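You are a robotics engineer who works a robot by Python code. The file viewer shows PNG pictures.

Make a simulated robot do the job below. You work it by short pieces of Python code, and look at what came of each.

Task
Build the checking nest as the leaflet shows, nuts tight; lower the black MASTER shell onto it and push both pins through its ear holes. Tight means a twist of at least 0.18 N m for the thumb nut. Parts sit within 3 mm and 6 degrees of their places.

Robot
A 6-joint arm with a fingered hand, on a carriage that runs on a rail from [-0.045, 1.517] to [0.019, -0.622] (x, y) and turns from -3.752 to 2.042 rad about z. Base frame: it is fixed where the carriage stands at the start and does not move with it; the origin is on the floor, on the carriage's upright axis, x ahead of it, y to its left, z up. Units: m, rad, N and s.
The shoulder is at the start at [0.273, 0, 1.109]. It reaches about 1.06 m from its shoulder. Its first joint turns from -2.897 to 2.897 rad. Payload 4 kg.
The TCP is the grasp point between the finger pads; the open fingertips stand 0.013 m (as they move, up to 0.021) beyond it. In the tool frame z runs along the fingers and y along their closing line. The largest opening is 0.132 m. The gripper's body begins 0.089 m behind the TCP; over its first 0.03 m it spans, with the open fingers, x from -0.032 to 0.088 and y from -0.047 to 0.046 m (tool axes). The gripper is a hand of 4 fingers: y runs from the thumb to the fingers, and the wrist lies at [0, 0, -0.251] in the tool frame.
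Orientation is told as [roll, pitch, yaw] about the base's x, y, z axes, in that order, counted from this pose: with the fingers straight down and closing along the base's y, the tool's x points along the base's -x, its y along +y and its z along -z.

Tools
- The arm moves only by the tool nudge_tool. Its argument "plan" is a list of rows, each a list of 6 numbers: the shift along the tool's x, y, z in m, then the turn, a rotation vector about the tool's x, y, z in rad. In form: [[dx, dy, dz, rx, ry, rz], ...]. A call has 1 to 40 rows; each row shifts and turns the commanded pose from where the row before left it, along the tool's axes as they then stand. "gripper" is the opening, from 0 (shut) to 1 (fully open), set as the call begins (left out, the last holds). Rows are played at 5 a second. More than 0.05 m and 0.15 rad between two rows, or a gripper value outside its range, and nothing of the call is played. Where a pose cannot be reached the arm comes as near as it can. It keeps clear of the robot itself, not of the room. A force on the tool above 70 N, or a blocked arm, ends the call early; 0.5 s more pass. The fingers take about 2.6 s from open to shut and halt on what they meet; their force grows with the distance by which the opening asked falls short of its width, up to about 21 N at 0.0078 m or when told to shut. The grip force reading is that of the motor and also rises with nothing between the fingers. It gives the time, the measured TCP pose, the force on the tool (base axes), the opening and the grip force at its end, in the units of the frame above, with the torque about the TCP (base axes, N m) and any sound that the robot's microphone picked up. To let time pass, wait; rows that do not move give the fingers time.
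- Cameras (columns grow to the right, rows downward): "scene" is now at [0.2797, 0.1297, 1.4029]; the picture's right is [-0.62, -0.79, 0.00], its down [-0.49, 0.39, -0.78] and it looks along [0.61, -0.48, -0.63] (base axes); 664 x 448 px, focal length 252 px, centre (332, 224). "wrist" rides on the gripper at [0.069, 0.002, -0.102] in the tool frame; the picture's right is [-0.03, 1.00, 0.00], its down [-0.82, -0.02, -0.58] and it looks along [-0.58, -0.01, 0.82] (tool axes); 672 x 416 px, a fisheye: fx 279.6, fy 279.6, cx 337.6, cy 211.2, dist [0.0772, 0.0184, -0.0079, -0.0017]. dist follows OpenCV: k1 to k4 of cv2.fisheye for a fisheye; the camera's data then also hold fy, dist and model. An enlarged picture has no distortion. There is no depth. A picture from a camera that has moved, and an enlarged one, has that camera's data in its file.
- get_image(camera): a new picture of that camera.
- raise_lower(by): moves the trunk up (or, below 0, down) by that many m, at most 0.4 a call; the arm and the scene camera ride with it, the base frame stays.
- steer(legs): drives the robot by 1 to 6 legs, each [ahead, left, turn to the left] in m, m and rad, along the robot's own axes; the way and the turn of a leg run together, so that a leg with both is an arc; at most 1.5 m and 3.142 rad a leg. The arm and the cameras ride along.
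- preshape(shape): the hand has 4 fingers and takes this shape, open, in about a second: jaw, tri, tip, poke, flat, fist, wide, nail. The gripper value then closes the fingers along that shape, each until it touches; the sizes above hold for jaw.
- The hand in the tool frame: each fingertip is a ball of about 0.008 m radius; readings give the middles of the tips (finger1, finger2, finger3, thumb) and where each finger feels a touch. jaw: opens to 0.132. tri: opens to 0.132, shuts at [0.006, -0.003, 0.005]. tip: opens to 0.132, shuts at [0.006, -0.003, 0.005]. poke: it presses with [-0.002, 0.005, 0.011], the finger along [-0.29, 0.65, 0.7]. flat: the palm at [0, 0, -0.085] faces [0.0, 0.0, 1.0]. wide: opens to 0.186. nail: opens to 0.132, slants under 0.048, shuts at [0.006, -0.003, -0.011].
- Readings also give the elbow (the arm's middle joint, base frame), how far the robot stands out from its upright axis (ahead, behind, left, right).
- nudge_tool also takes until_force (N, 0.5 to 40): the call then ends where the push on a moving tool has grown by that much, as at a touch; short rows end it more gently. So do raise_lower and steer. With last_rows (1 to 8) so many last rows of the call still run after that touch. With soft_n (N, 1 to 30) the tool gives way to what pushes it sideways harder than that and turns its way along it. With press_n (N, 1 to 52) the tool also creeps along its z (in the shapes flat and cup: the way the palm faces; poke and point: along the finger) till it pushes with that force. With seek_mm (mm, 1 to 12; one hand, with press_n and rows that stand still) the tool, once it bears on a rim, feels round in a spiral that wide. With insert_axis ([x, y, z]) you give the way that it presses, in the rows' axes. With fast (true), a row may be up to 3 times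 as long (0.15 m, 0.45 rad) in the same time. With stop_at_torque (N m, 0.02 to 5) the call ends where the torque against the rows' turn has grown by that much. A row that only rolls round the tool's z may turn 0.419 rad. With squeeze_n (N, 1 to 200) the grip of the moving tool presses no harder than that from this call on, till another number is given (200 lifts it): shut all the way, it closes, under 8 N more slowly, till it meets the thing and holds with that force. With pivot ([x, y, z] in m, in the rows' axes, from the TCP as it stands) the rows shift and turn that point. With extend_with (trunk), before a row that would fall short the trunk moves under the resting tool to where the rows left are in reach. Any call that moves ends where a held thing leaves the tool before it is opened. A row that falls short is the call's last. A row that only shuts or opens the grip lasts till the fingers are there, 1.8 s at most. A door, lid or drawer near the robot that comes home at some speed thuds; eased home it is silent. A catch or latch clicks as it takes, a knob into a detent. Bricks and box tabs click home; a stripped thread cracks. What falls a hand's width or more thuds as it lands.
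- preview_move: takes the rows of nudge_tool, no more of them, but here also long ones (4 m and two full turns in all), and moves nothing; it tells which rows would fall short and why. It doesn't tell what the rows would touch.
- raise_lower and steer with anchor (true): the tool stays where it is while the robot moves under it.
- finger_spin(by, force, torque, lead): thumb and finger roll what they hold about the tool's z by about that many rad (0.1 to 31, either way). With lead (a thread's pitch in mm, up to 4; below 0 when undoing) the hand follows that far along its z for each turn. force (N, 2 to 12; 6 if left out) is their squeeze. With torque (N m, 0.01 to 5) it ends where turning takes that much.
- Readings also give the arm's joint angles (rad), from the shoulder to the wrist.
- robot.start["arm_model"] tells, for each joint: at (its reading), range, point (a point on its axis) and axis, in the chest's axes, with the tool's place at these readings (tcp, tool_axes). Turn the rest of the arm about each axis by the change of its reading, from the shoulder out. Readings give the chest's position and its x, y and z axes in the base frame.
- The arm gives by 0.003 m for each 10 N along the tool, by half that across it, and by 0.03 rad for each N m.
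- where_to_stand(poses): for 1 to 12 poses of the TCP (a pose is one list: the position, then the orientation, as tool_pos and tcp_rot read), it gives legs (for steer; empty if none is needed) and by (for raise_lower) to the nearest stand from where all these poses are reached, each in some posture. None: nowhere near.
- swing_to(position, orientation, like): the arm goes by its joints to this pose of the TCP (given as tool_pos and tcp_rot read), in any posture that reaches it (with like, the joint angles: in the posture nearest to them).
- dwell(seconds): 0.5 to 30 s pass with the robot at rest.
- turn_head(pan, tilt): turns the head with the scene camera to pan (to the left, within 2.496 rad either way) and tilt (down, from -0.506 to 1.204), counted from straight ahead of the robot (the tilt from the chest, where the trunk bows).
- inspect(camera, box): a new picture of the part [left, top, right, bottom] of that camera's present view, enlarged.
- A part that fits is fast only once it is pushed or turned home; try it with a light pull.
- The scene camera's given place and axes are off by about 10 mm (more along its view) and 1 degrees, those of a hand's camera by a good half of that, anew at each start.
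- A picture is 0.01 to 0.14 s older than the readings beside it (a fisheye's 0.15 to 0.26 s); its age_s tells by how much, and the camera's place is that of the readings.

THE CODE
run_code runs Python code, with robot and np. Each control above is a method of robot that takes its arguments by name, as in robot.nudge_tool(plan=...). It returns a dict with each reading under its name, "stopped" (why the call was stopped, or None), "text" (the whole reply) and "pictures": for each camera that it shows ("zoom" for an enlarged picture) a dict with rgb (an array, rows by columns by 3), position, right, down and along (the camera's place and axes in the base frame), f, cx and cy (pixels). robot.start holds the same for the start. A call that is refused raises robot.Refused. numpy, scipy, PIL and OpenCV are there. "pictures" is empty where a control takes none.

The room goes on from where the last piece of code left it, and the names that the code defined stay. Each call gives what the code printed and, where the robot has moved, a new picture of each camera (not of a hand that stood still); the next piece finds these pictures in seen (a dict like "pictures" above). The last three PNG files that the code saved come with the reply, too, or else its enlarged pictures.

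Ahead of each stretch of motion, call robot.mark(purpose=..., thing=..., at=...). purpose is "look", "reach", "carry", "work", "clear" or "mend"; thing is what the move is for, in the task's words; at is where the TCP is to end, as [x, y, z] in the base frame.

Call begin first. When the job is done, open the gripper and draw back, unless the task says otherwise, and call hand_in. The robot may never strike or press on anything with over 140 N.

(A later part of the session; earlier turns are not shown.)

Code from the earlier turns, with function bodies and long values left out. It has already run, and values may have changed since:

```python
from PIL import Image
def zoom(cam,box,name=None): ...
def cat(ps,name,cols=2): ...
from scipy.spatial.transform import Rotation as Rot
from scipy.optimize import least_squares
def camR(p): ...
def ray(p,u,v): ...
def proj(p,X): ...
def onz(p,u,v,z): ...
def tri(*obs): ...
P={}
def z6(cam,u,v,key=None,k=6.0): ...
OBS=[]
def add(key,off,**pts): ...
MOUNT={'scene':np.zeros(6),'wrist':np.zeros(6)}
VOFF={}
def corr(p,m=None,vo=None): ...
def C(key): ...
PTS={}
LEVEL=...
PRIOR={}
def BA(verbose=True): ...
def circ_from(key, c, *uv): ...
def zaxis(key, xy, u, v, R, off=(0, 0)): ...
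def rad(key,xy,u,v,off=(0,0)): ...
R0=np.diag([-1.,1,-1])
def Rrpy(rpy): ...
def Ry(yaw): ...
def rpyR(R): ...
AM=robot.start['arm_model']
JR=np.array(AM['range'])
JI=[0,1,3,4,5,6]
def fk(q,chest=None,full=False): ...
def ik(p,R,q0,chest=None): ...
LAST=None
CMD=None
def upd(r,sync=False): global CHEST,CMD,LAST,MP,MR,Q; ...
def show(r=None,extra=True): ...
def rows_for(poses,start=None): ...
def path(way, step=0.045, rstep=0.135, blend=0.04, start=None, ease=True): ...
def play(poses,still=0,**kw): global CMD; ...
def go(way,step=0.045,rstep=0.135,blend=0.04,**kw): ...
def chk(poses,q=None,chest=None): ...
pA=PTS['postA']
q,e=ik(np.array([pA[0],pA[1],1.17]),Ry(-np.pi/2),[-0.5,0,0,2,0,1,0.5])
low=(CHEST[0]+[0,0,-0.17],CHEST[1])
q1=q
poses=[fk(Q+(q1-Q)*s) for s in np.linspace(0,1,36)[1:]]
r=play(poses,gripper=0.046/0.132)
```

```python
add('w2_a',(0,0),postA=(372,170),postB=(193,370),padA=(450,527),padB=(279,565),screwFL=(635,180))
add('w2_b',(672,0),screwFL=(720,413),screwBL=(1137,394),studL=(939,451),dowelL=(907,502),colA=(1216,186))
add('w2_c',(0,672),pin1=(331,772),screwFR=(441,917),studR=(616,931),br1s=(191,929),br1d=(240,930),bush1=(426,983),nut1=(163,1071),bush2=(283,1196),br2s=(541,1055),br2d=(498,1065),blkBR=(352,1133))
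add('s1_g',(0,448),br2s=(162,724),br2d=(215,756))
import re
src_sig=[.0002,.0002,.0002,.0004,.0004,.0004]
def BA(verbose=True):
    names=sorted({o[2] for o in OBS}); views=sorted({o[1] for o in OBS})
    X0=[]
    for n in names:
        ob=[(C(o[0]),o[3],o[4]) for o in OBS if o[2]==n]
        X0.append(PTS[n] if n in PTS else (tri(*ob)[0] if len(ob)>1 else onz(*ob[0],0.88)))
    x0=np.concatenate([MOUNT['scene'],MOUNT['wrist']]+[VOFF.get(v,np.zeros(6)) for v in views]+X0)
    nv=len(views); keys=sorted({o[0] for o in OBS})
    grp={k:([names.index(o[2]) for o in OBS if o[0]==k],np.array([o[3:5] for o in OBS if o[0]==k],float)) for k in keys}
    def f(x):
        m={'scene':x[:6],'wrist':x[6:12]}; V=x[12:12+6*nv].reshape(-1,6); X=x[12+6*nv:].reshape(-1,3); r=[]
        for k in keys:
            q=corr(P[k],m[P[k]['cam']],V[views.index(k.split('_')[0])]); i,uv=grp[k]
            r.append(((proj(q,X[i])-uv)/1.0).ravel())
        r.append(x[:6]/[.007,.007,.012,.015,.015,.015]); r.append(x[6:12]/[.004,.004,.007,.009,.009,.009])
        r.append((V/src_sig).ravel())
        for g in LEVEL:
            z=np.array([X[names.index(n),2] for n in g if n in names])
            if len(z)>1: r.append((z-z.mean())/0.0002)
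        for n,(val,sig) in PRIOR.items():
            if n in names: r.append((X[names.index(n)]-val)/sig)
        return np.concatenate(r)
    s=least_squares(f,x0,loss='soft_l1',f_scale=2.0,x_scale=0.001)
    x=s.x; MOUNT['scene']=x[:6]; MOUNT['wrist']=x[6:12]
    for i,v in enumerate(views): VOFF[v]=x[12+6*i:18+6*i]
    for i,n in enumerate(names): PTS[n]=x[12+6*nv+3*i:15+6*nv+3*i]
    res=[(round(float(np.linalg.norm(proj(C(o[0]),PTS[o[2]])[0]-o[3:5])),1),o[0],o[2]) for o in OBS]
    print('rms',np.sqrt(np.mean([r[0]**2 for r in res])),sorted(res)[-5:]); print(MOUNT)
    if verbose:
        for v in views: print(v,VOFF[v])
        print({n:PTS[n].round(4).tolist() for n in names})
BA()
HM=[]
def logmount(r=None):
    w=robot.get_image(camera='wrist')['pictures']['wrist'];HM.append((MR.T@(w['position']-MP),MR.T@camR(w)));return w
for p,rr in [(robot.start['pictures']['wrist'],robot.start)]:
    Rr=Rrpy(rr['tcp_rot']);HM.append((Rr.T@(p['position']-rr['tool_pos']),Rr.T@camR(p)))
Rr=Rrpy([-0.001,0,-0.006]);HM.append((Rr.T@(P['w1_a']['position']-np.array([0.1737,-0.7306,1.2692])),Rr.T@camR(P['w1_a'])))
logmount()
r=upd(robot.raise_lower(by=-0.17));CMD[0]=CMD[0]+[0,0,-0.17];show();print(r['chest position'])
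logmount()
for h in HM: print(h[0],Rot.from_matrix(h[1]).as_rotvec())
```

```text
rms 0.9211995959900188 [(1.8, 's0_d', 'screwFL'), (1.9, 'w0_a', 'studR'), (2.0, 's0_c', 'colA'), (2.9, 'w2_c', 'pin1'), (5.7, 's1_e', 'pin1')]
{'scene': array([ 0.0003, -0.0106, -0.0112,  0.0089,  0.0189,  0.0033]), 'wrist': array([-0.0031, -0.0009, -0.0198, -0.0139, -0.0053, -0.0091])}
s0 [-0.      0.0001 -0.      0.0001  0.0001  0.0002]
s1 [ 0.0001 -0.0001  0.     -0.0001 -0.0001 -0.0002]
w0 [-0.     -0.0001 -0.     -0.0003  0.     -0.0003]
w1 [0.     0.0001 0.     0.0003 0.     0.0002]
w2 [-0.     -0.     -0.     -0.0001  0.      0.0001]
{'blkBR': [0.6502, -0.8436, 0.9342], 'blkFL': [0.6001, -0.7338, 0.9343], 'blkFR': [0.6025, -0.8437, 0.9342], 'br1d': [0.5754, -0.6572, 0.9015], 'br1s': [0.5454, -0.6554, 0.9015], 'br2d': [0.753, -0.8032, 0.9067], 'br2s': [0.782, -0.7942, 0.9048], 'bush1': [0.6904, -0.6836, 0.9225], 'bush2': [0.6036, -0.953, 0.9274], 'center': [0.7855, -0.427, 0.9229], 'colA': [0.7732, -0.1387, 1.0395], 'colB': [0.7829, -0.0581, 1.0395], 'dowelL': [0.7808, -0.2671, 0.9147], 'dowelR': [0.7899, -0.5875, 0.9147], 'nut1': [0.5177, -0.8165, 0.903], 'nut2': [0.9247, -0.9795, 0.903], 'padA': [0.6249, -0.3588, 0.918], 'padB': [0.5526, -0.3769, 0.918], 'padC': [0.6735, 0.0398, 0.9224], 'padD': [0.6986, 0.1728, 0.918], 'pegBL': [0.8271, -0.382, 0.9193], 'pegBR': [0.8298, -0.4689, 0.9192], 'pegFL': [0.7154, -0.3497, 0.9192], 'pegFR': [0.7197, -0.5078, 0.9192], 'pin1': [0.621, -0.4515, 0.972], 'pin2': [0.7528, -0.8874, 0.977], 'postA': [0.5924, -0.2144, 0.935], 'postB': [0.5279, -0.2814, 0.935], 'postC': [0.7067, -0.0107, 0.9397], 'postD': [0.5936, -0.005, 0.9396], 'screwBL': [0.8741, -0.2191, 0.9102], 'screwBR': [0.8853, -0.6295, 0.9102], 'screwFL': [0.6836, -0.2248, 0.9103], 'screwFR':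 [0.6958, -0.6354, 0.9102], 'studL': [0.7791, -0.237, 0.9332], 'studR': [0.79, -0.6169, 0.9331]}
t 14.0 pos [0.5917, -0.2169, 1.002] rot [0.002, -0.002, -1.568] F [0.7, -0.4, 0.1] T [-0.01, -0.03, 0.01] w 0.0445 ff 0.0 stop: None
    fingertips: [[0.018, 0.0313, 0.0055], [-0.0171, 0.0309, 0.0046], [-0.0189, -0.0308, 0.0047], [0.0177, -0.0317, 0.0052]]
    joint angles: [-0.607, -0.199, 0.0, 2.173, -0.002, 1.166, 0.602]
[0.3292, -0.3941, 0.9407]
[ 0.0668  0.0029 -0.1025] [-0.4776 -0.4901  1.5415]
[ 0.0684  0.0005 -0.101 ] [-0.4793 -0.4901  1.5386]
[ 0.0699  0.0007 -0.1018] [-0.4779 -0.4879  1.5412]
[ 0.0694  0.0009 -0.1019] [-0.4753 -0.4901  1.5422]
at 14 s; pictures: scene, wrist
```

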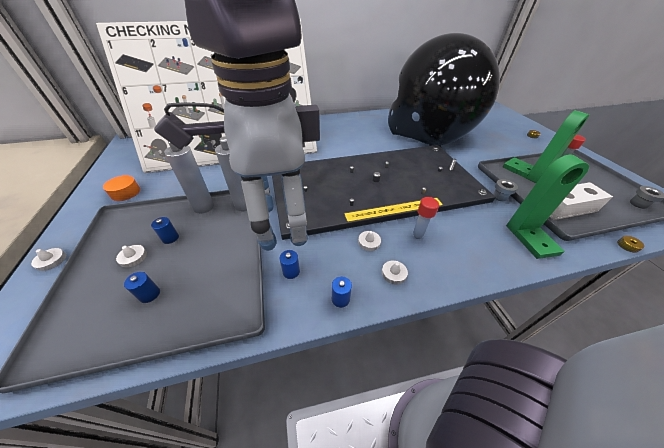

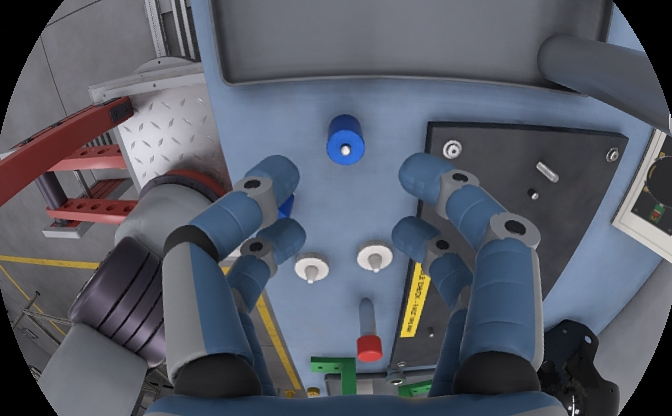

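```python
from PIL import ImageDraw
NM_t=np.array([0.0689,0.0015,-0.1018]);NM_R=Rot.from_matrix([h[1] for h in HM]).mean().as_matrix()
def toolfrom(w):
    R=camR(w)@NM_R.T;return np.array(w['position'])-R@NM_t,R
def circle(c,R,n=48,ax=(0,0,1)):
    ax=np.array(ax,float);ax/=np.linalg.norm(ax);a=np.cross(ax,[0.3,0.5,0.81]);a/=np.linalg.norm(a);b=np.cross(ax,a);t=np.linspace(0,2*np.pi,n+1)
    return np.array(c)+R*(np.outer(np.cos(t),a)+np.outer(np.sin(t),b))
def over(q,curves=(),pts=(),col=(255,255,0),gain=1.0):
    im=Image.fromarray(np.clip(255*(q['rgb']/255.)**(1/gain),0,255).astype(np.uint8));dr=ImageDraw.Draw(im)
    for cv in curves: dr.line([tuple(x) for x in proj(q,cv)],fill=col,width=1)
    for X in pts:
        u,v=proj(q,X)[0];dr.line([(u-5,v),(u+5,v)],fill=(255,0,255));dr.line([(u,v-5),(u,v+5)],fill=(255,0,255))
    return np.array(im)
def balls(q,tp,tR,tips,r=0.008): return [circle(tp+tR@np.array(t),r,ax=tp+tR@np.array(t)-q['position']) for t in tips]
P['w3_a']=z6('wrist',345,200,k=3);P['w3_b']=z6('wrist',530,170,k=3);P['w3_c']=z6('wrist',390,350,k=4);P['s3_a']=z6('scene',290,245,k=6)
tp,tR=toolfrom(P['w3_a']);print(tp,rpyR(tR))
q0=P['w3_a'];q1=C('w3_a')
cat([over(q0,balls(q0,tp,tR,LAST['fingertips'])),over(q1,balls(q1,tp,tR,LAST['fingertips']),list(PTS.values())),P['w3_b'],P['w3_c']],'a.png')
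q0=P['s3_a'];q1=C('s3_a')
cat([over(q0,balls(q0,tp,tR,LAST['fingertips'])),over(q1,balls(q1,tp,tR,LAST['fingertips']),list(PTS.values())),z6('scene',400,195,'s3_b',k=4),z6('scene',150,245,'s3_c',k=4)],'b.png')
```

```text
[ 0.5909 -0.2163  1.0021] [ 0.0007 -0.0008 -1.5696]
at 14 s; pictures: a.png, b.png
```

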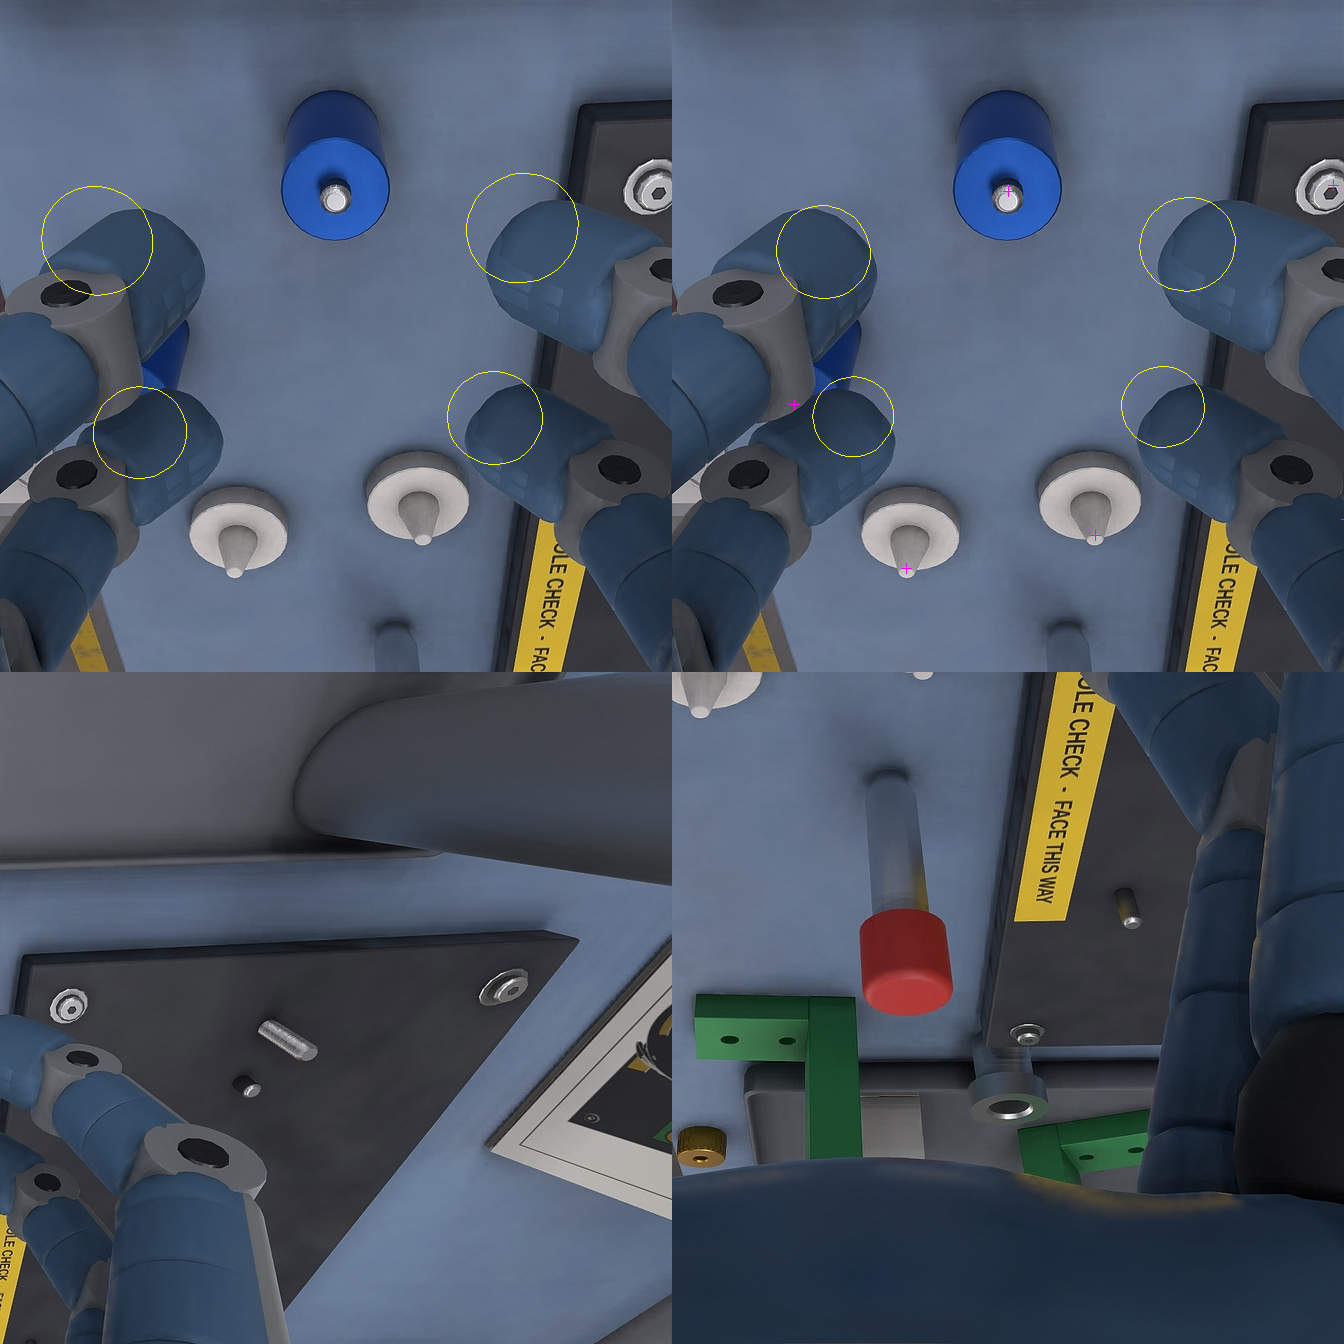

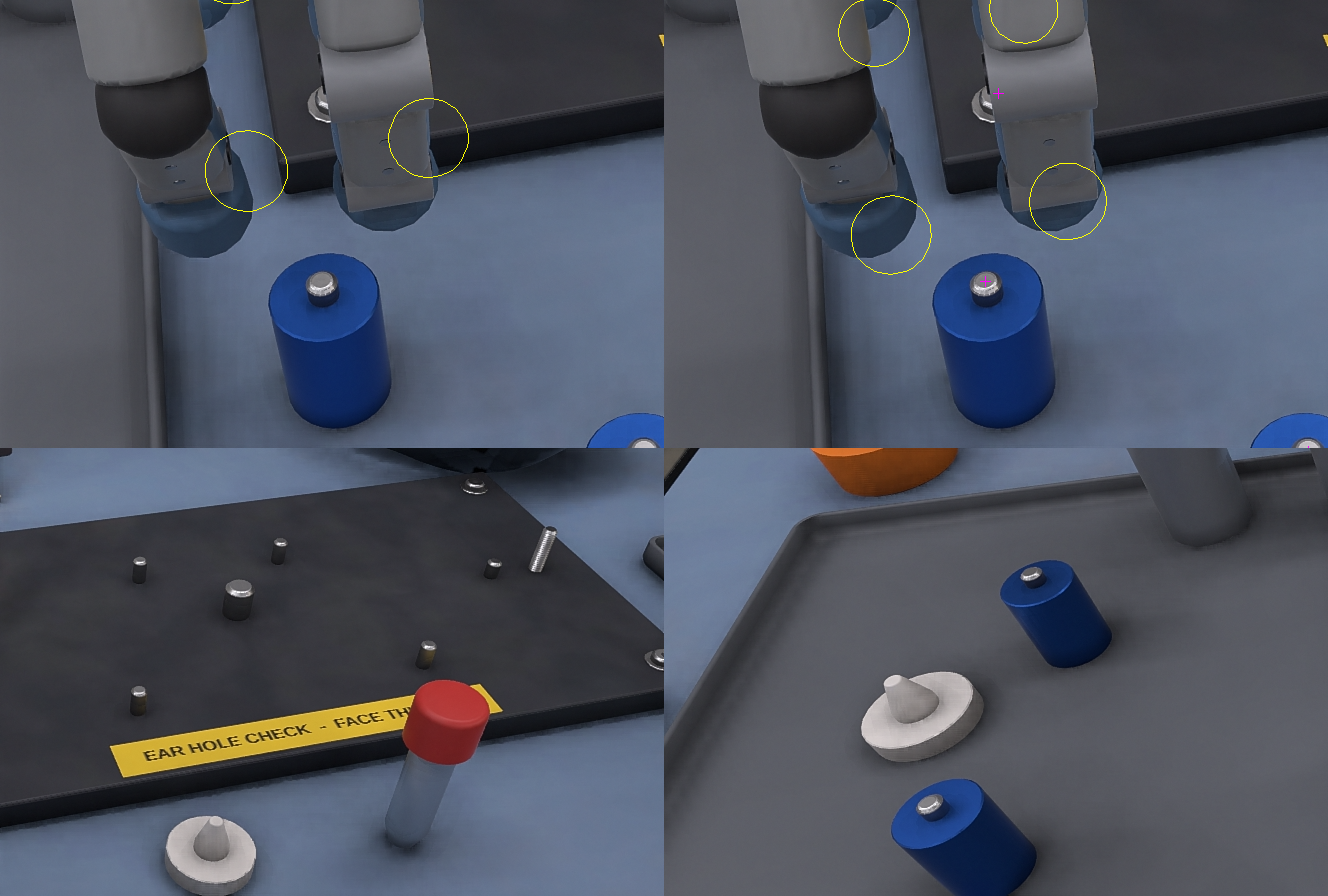

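```python
add('w3_a',(0,0),postA=(336,201),padA=(423,540),padB=(235,573),screwFL=(659,193))
add('w3_b',(0,672),screwFL=(71,1010),screwBL=(512,991),studL=(310,1053),dowelL=(253,1091))
add('w3_c',(672,672),pegFR=(1133,923),screwFR=(1028,1038),br1s=(730,1039),br1d=(787,1041),bush1=(1010,1106),nut1=(701,1158),br2s=(1136,1150),br2d=(1086,1157))
add('s3_a',(0,0),postA=(322,283))
add('s3_b',(0,448),pegBL=(139,560),pegBR=(281,541),center=(239,586),pegFL=(138,691),pegFR=(429,645),dowelR=(495,562),studR=(552,529),screwBR=(477,480),padA=(217,820))
add('s3_c',(664,448),postC=(1031,573),postD=(930,803),padC=(893,680))
OBS[:]=[o for o in OBS if o[2]!='pin1' or o[0]!='s1_e']
BA(False)
for n in ['postA','pegFL','center','padA']: print(n,PTS[n])
q1=C('w3_a');q2=C('s3_a')
cat([over(q1,balls(q1,tp,tR,LAST['fingertips']),list(PTS.values())),over(q2,balls(q2,tp,tR,LAST['fingertips']),list(PTS.values()))],'a.png')
```

```text
rms 0.7794116482851134 [(1.8, 's0_d', 'screwFL'), (1.9, 's0_c', 'colA'), (1.9, 'w0_a', 'studR'), (2.2, 'w0_a', 'pin1'), (2.4, 's3_b', 'screwBR')]
{'scene': array([ 0.0008, -0.0091, -0.0089,  0.0076,  0.0195,  0.0031]), 'wrist': array([-0.0035, -0.0031, -0.0174, -0.0142, -0.0055, -0.0088])}
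postA [ 0.5919 -0.2152  0.9323]
pegFL [ 0.7146 -0.3502  0.9164]
center [ 0.7849 -0.4276  0.92  ]
padA [ 0.6245 -0.3596  0.9152]
at 14 s; pictures: a.png
```

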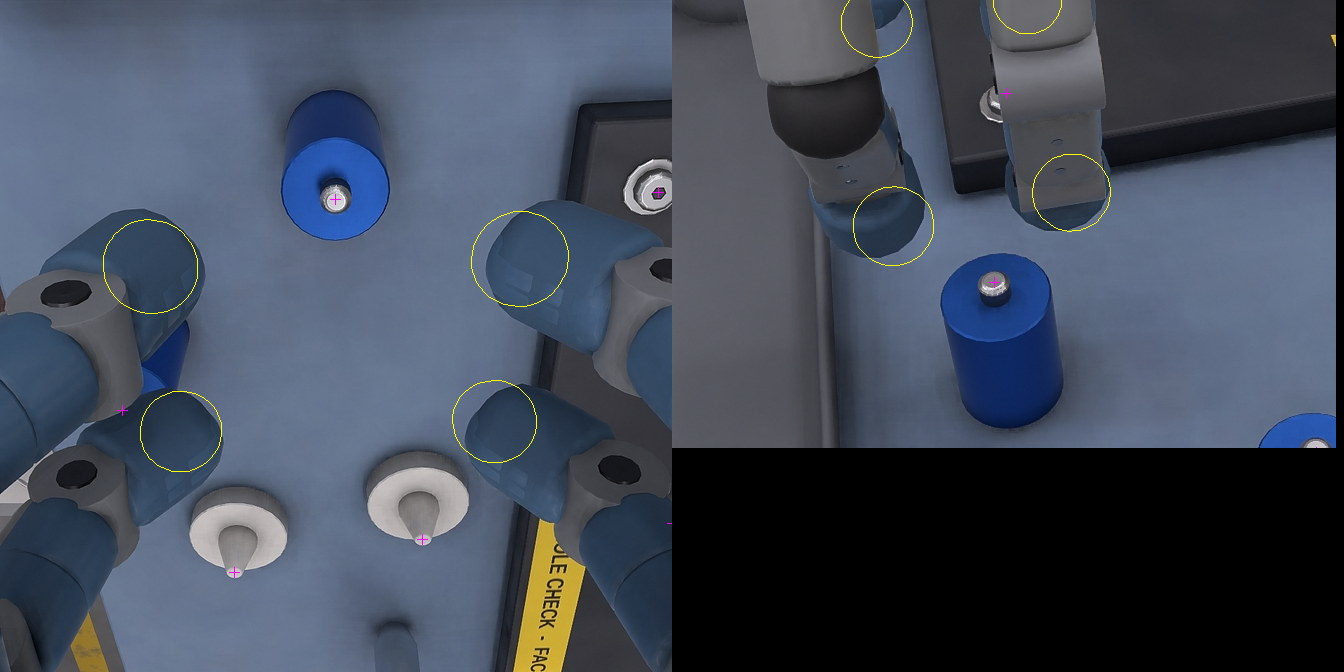

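```python
def sync():
    global CMD,TP,TR
    w=logmount();TP,TR=toolfrom(w);CMD=[TP.copy(),TR.copy()];return TP,TR
def fitc(R=None):
    T=np.array(LAST['fingertips'])
    s=least_squares(lambda x:np.hypot(T[:,0]-x[0],T[:,1]-x[1])-x[2],[0,0,0.02]);return s.x[:2],s.x[2]-0.008,T[:,2].mean(),s.fun
sync();YW=-np.pi/2
pA=PTS['postA']
go([([pA[0],pA[1],0.915],Ry(YW))],step=0.03);show(extra=False);print(sync()[0],rpyR(TR))
P['w4_a']=z6('wrist',340,205,k=4)
play([],still=1,gripper=0,squeeze_n=12);show();print(fitc());print(sync()[0])
P['w5_a']=z6('wrist',340,205,k=4);P['s5_a']=z6('scene',290,255,k=6)
cat([over(C('w4_a'),pts=[pA]),over(C('w5_a'),pts=[pA]),over(C('s5_a'),balls(C('s5_a'),TP,TR,LAST['fingertips']),[pA])],'a.png')
```

```text
t 15.1 pos [0.5936, -0.2138, 0.9138] rot [0.0, 0.003, -1.57] F [-0.4, 0.8, 1.0] T [0.01, 0.01, -0.02] w 0.0445 ff 0.0 stop: None
[ 0.5922 -0.2143  0.9131] [-0.0006  0.003  -1.5693]
t 17.2 pos [0.5935, -0.2138, 0.9143] rot [0.0, 0.005, -1.57] F [-0.2, -0.3, -0.6] T [0.0, -0.01, -0.01] w 0.0001 ff 11.8 stop: None
    mean force: [-0.02, 0.0, -0.01]
    fingertips: [[0.0185, 0.0062, 0.0062], [-0.0179, 0.0047, 0.0048], [-0.018, -0.0062, 0.0053], [0.0176, -0.0053, 0.0049]]
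    joint angles: [-0.604, -0.099, 0.0, 2.337, 0.005, 0.902, 0.597]
    joints allow a turn about the tool's z of: [2.269, -3.491]
(array([0.0001, 0.0005]), np.float64(0.01087231153662118), np.float64(0.005299999999999999), array([ 0.0004, -0.0004,  0.0004, -0.0004]))
[ 0.5928 -0.2142  0.913 ]
at 17 s; pictures: scene, wrist, a.png
```

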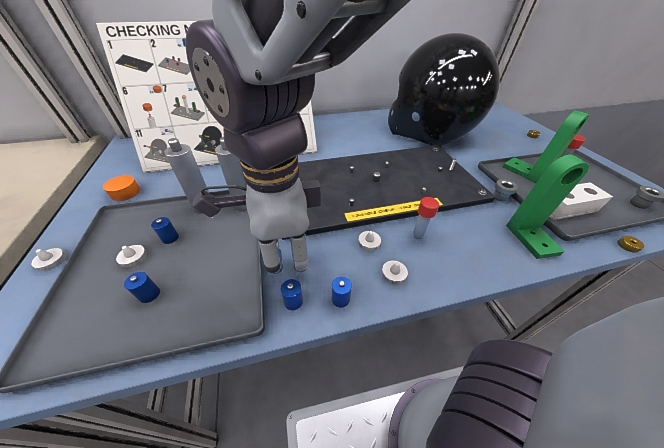

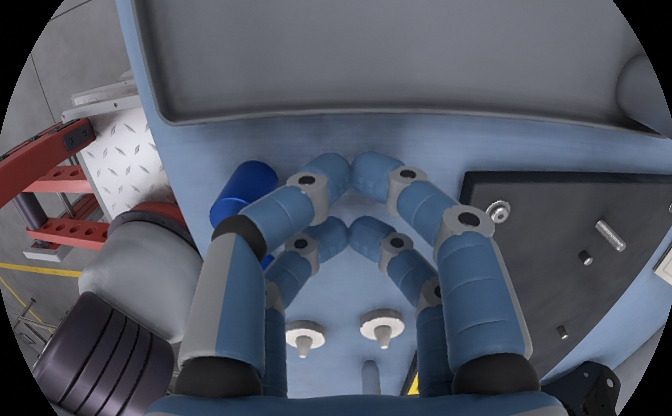

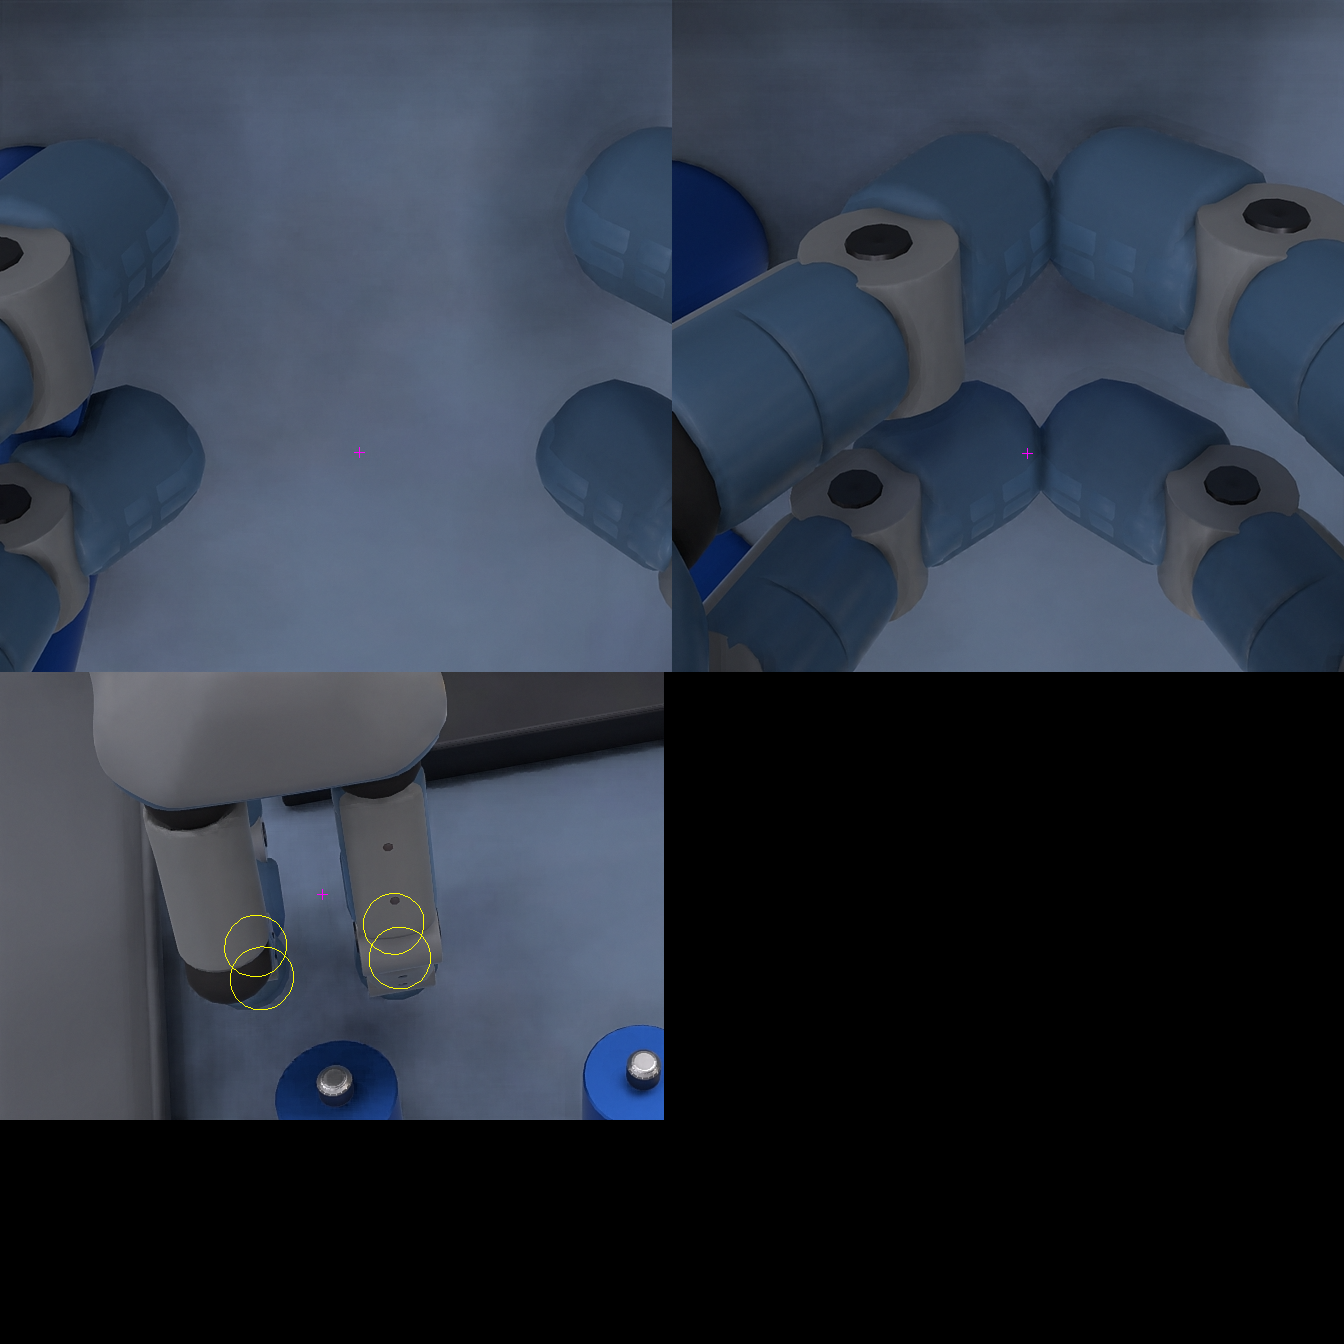

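```python
print(LAST['text'])
P['s5_b']=z6('scene',315,285,k=6);P['w5_b']=z6('wrist',245,210,k=4)
cat([over(C('s5_b'),pts=list(PTS.values())),over(C('w5_b'),pts=list(PTS.values())),over(corr(z6('scene',150,245,k=4)),pts=list(PTS.values())),over(corr(z6('scene',440,215,k=3)),pts=list(PTS.values()))],'a.png')
print(onz(C('s5_a'),334,1079-672,PTS['postA'][2]),onz(C('s5_a'),644,1062-672,PTS['postB'][2]),PTS['postB'])
```

```text
clock: 17.2
tool_pos: [0.5935, -0.2138, 0.9143]
tcp_rot: [0.0, 0.005, -1.57]
contact_force: [-0.2, -0.3, -0.6]
mean force: [-0.02, 0.0, -0.01]
torque: [0.0, -0.01, -0.01]
grip_width: 0.0001
finger_force: 11.8
shape: jaw
fingertips: [[0.0185, 0.0062, 0.0062], [-0.0179, 0.0047, 0.0048], [-0.018, -0.0062, 0.0053], [0.0176, -0.0053, 0.0049]]
joint angles: [-0.604, -0.099, 0.0, 2.337, 0.005, 0.902, 0.597]
elbow: [0.3245, -0.3962, 1.3644]
joints allow a turn about the tool's z of: [2.269, -3.491]
trunk travel left (down, up): [-0.255, 0.373]
robot x, y, heading: [0.0119, -0.3909, -0.008]
stands out: [0.642, 0.3, 2.145, 0.463]
chest position: [0.3292, -0.3941, 0.9407]
chest axes: [[1.0, -0.0044, 0.0], [0.0044, 1.0, 0.0], [0.0, 0.0, 1.0]]
head pan, tilt: [-0.202, 0.799]
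[ 0.5389 -0.2125  0.9323] [ 0.5282 -0.2822  0.9324] [ 0.5274 -0.2821  0.9324]
at 17 s; pictures: a.png
```

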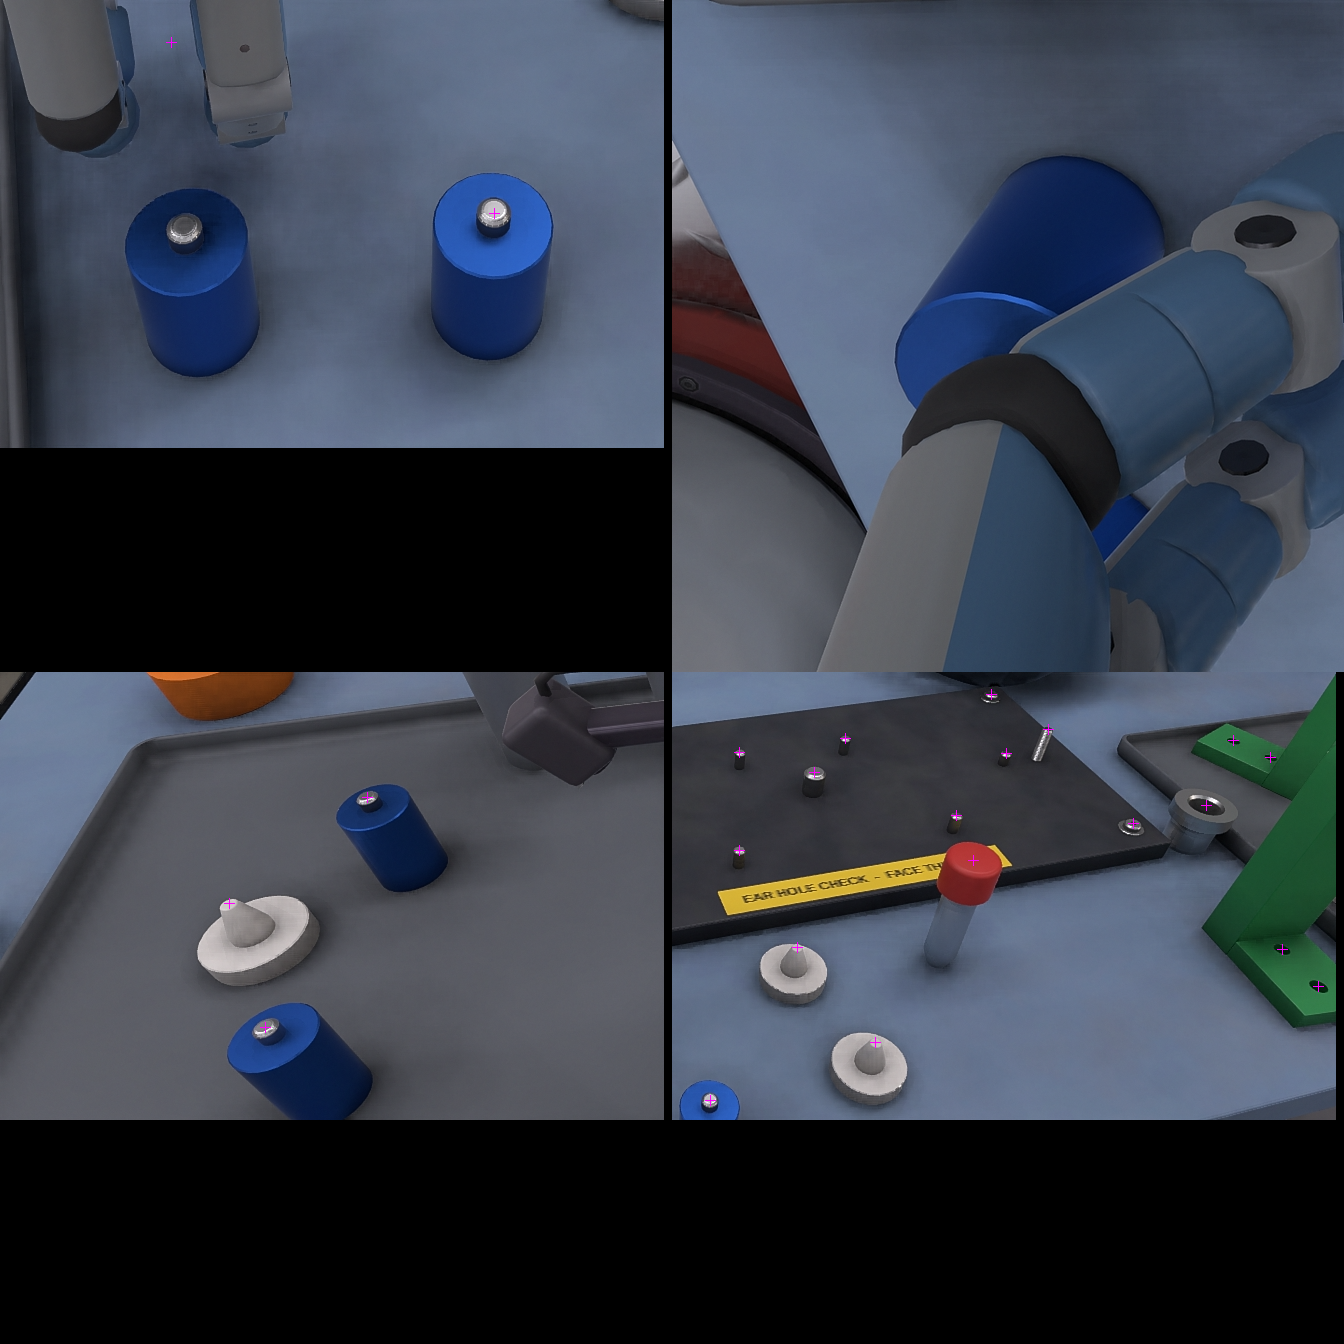

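```python
pA=onz(C('s5_b'),184,226,PTS['postA'][2])-[0.0007,0,0];print(pA)
robot.mark(purpose='mend',thing='blue post 1',at=[float(pA[0]),float(pA[1]),0.915])
sync()
ps=path([([TP[0],TP[1],0.96],Ry(YW)),([pA[0],pA[1],0.96],Ry(YW)),([pA[0],pA[1],0.916],Ry(YW))],step=0.02,blend=0.012);chk(ps)
play(ps,gripper=0.046/0.132);show(extra=False);print(sync()[0],rpyR(TR))
P['w6_a']=z6('wrist',340,215,k=4)
Image.fromarray(over(C('w6_a'),pts=[pA])).save('a.png')
```

```text
[ 0.5385 -0.2126  0.9323]
n 8 worst 0.0 qmin [-0.7103 -0.2438  2.2676  0.0001  0.9173  0.5937] qmax [-0.5927 -0.1122  2.4262  0.003   1.0542  0.7147]
t 19.2 pos [0.5373, -0.2108, 0.9183] rot [0.0, -0.005, -1.57] F [0.4, 0.6, -0.8] T [-0.03, 0.01, 0.04] w 0.0468 ff 0.1 stop: None
[ 0.5371 -0.211   0.9185] [-0.0006 -0.0043 -1.5702]
at 19 s; pictures: scene, wrist, a.png
```

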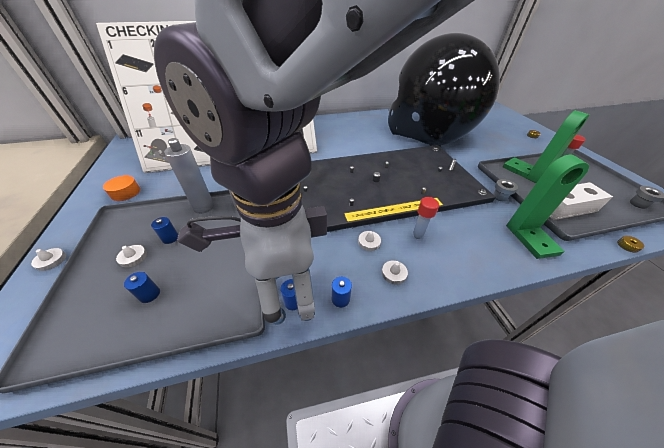

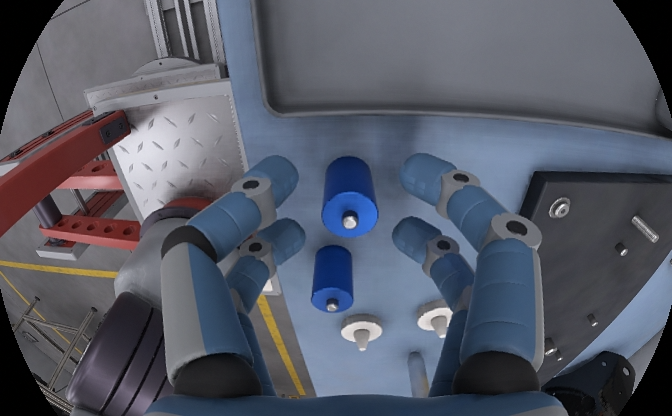

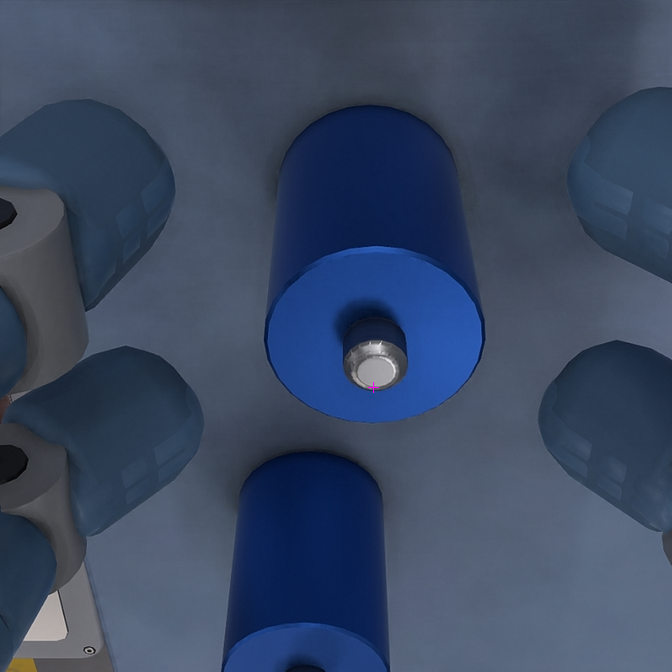

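```python
robot.mark(purpose='reach',thing='blue post 1',at=[float(TP[0]),float(TP[1]),float(TP[2])])
print('post',onz(C('w6_a'),376,372,PTS['postA'][2]))
play([],still=1,gripper=0,squeeze_n=12);show();print(fitc());print(sync()[0],rpyR(TR))
P['w7_a']=z6('wrist',345,205,k=5)
Image.fromarray(over(C('w7_a'),balls(C('w7_a'),TP,TR,LAST['fingertips']))).save('a.png')
```

```text
post [ 0.5387 -0.2102  0.9323]
t 21.8 pos [0.5373, -0.2108, 0.9184] rot [0.0, -0.005, -1.568] F [-0.1, 0.1, -0.3] T [0.0, 0.01, 0.02] w 0.0017 ff 12.1 stop: None
    mean force: [0.02, 0.09, 0.2]
    fingertips: [[0.0186, 0.0059, 0.0038], [-0.0178, 0.0059, 0.0029], [-0.0179, -0.007, 0.0039], [0.0192, -0.0062, 0.0045]]
    touch: [-, [-0.0149, 0.0019, 0.0028], [-0.0157, -0.0039, 0.0028], -]
    joint angles: [-0.73, -0.204, 0.0, 2.421, -0.002, 0.927, 0.726]
    joints allow a turn about the tool's z of: [2.269, -3.665]
(array([ 0.0005, -0.0009]), np.float64(0.011418960566152589), np.float64(0.0037749999999999997), array([-0.0001,  0.0001, -0.0001,  0.0001]))
[ 0.537  -0.2111  0.9185] [-0.0001 -0.0034 -1.57  ]
at 22 s; pictures: scene, wrist, a.png
```

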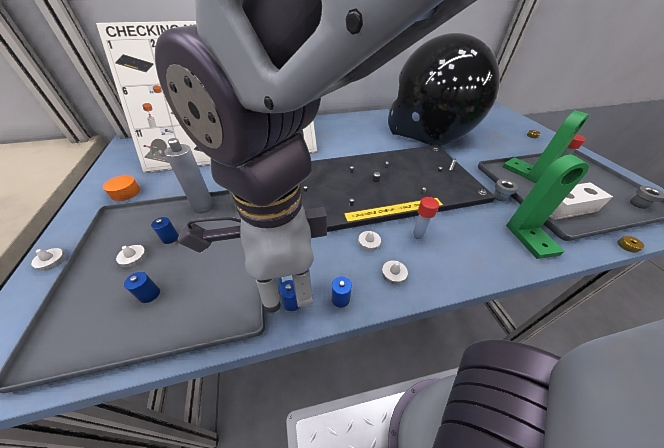

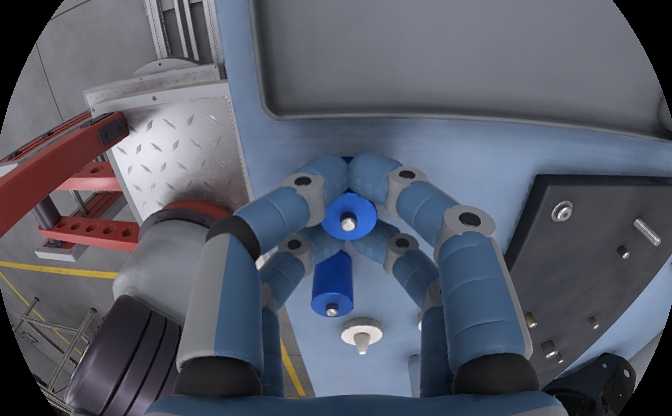

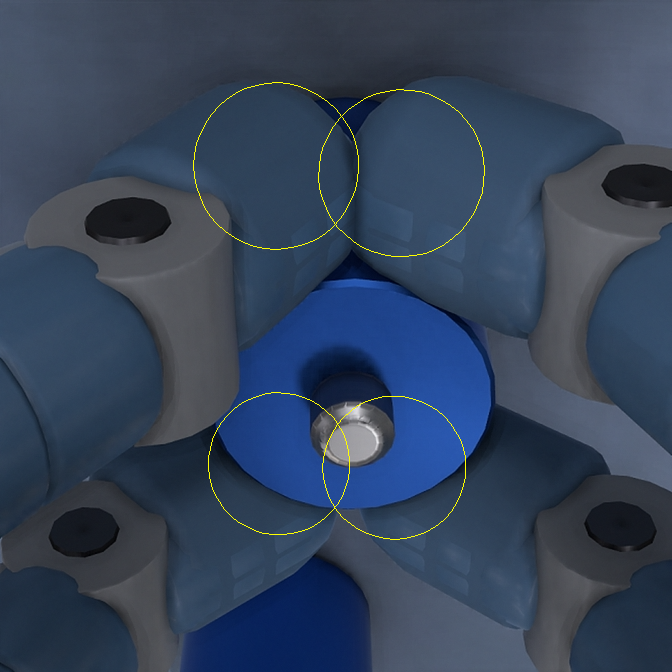

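```python
print('post',onz(C('w7_a'),351,443,PTS['postA'][2]))
robot.mark(purpose='mend',thing='blue post 1',at=[float(TP[0]),float(TP[1]),float(TP[2])])
r=upd(robot.preshape(shape='tri'));show()
```

```text
post [ 0.5377 -0.2116  0.9323]
t 22.7 pos [0.5373, -0.2108, 0.9186] rot [0.0, -0.005, -1.568] F [0.6, -1.5, 0.0] T [0.0, -0.03, -0.02] w 0.1219 ff 0.0 stop: None
    fingertips: [[0.0174, 0.0708, 0.0069], [-0.0178, 0.072, 0.0064], [-0.0186, -0.0692, 0.0066], [0.0178, -0.0703, 0.0057]]
    joint angles: [-0.73, -0.204, 0.0, 2.421, -0.002, 0.927, 0.726]
at 23 s; pictures: scene, wrist
```

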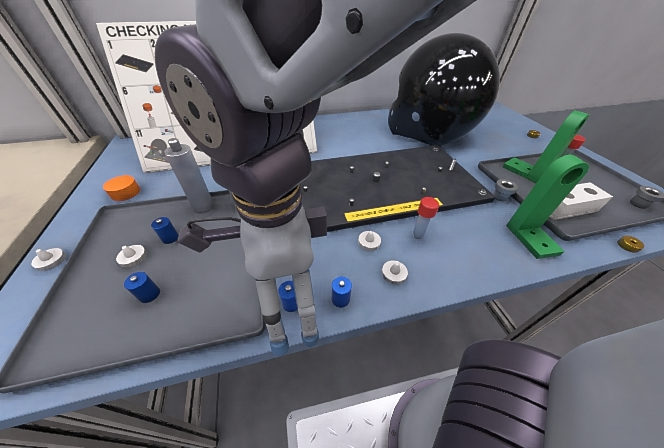

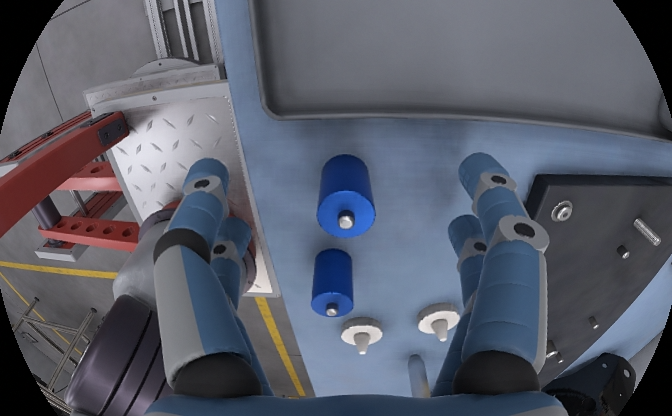

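```python
play([],still=1,gripper=0.045/0.132);show()
P['w8_a']=z6('wrist',345,205,k=3)
Image.fromarray(over(C('w8_a'),balls(C('w8_a'),TP,TR,LAST['fingertips']))).save('a.png')
```

```text
t 25.3 pos [0.5373, -0.2108, 0.9186] rot [0.0, -0.005, -1.568] F [0.0, -0.6, -0.3] T [-0.02, 0.04, 0.0] w 0.0438 ff 0.1 stop: None
    mean force: [0.07, 0.09, -0.1]
    fingertips: [[0.0176, 0.0289, 0.0056], [-0.0177, 0.0298, 0.0047], [-0.0182, -0.0289, 0.0045], [0.0171, -0.0299, 0.0057]]
    joint angles: [-0.73, -0.204, 0.0, 2.421, -0.002, 0.927, 0.726]
    joints allow a turn about the tool's z of: [2.269, -3.665]
at 25 s; pictures: scene, wrist, a.png
```

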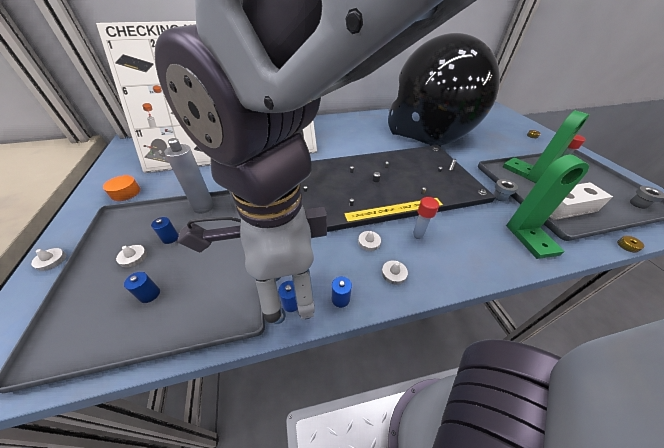

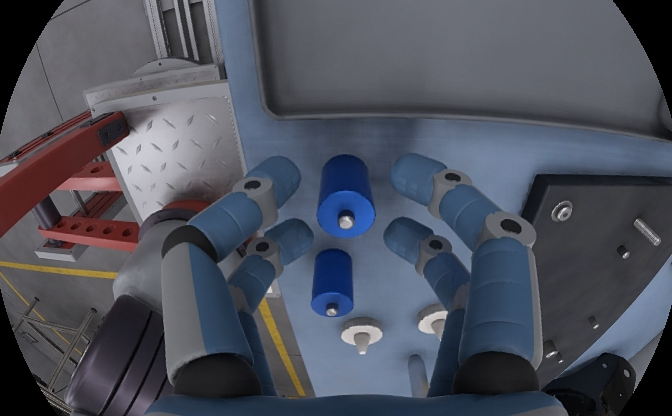

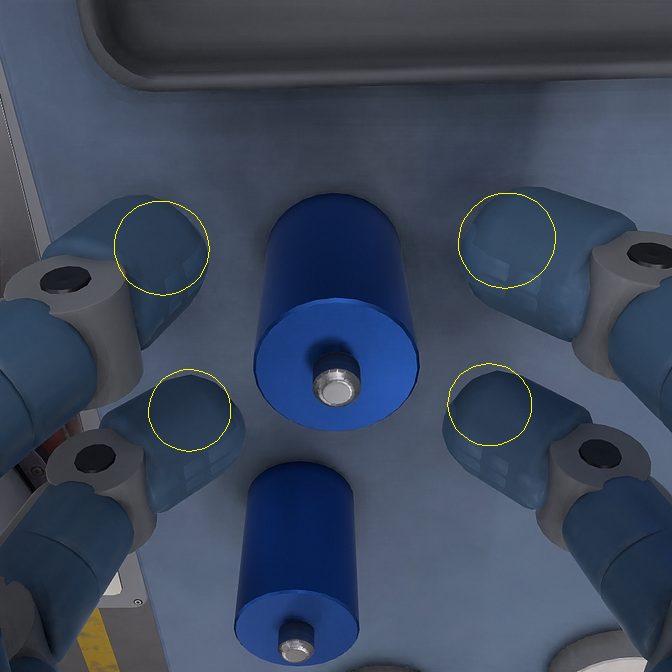

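```python
play([],still=1,gripper=0,squeeze_n=15);show();print(fitc());print(sync()[0],rpyR(TR))
P['w9_a']=z6('wrist',345,205,k=4)
Image.fromarray(over(C('w9_a'),balls(C('w9_a'),TP,TR,LAST['fingertips']))).save('a.png')
```

```text
t 27.4 pos [0.5373, -0.2109, 0.918] rot [0.0, -0.005, -1.568] F [-0.3, 0.3, -0.1] T [0.01, 0.02, 0.02] w 0.0004 ff 10.3 stop: None
    mean force: [-0.06, 0.03, 0.43]
    fingertips: [[0.0175, 0.0102, 0.0052], [-0.0182, 0.0092, 0.0055], [-0.0176, -0.0061, 0.0045], [0.0184, -0.0041, 0.0042]]
    touch: [[0.014, 0.0057, 0.0048], [-0.0127, 0.007, 0.0047], [-0.0148, -0.0022, 0.0052], [0.0149, -0.0013, 0.0053]]
    joint angles: [-0.73, -0.202, 0.0, 2.421, -0.002, 0.925, 0.726]
    joints allow a turn about the tool's z of: [2.269, -3.665]
(array([-0.0001,  0.0021]), np.float64(0.011413499517426599), np.float64(0.004849999999999999), array([-0.0001,  0.0001, -0.0001,  0.0001]))
[ 0.537  -0.2112  0.9181] [-0.0001 -0.0035 -1.57  ]
at 27 s; pictures: scene, wrist, a.png
```

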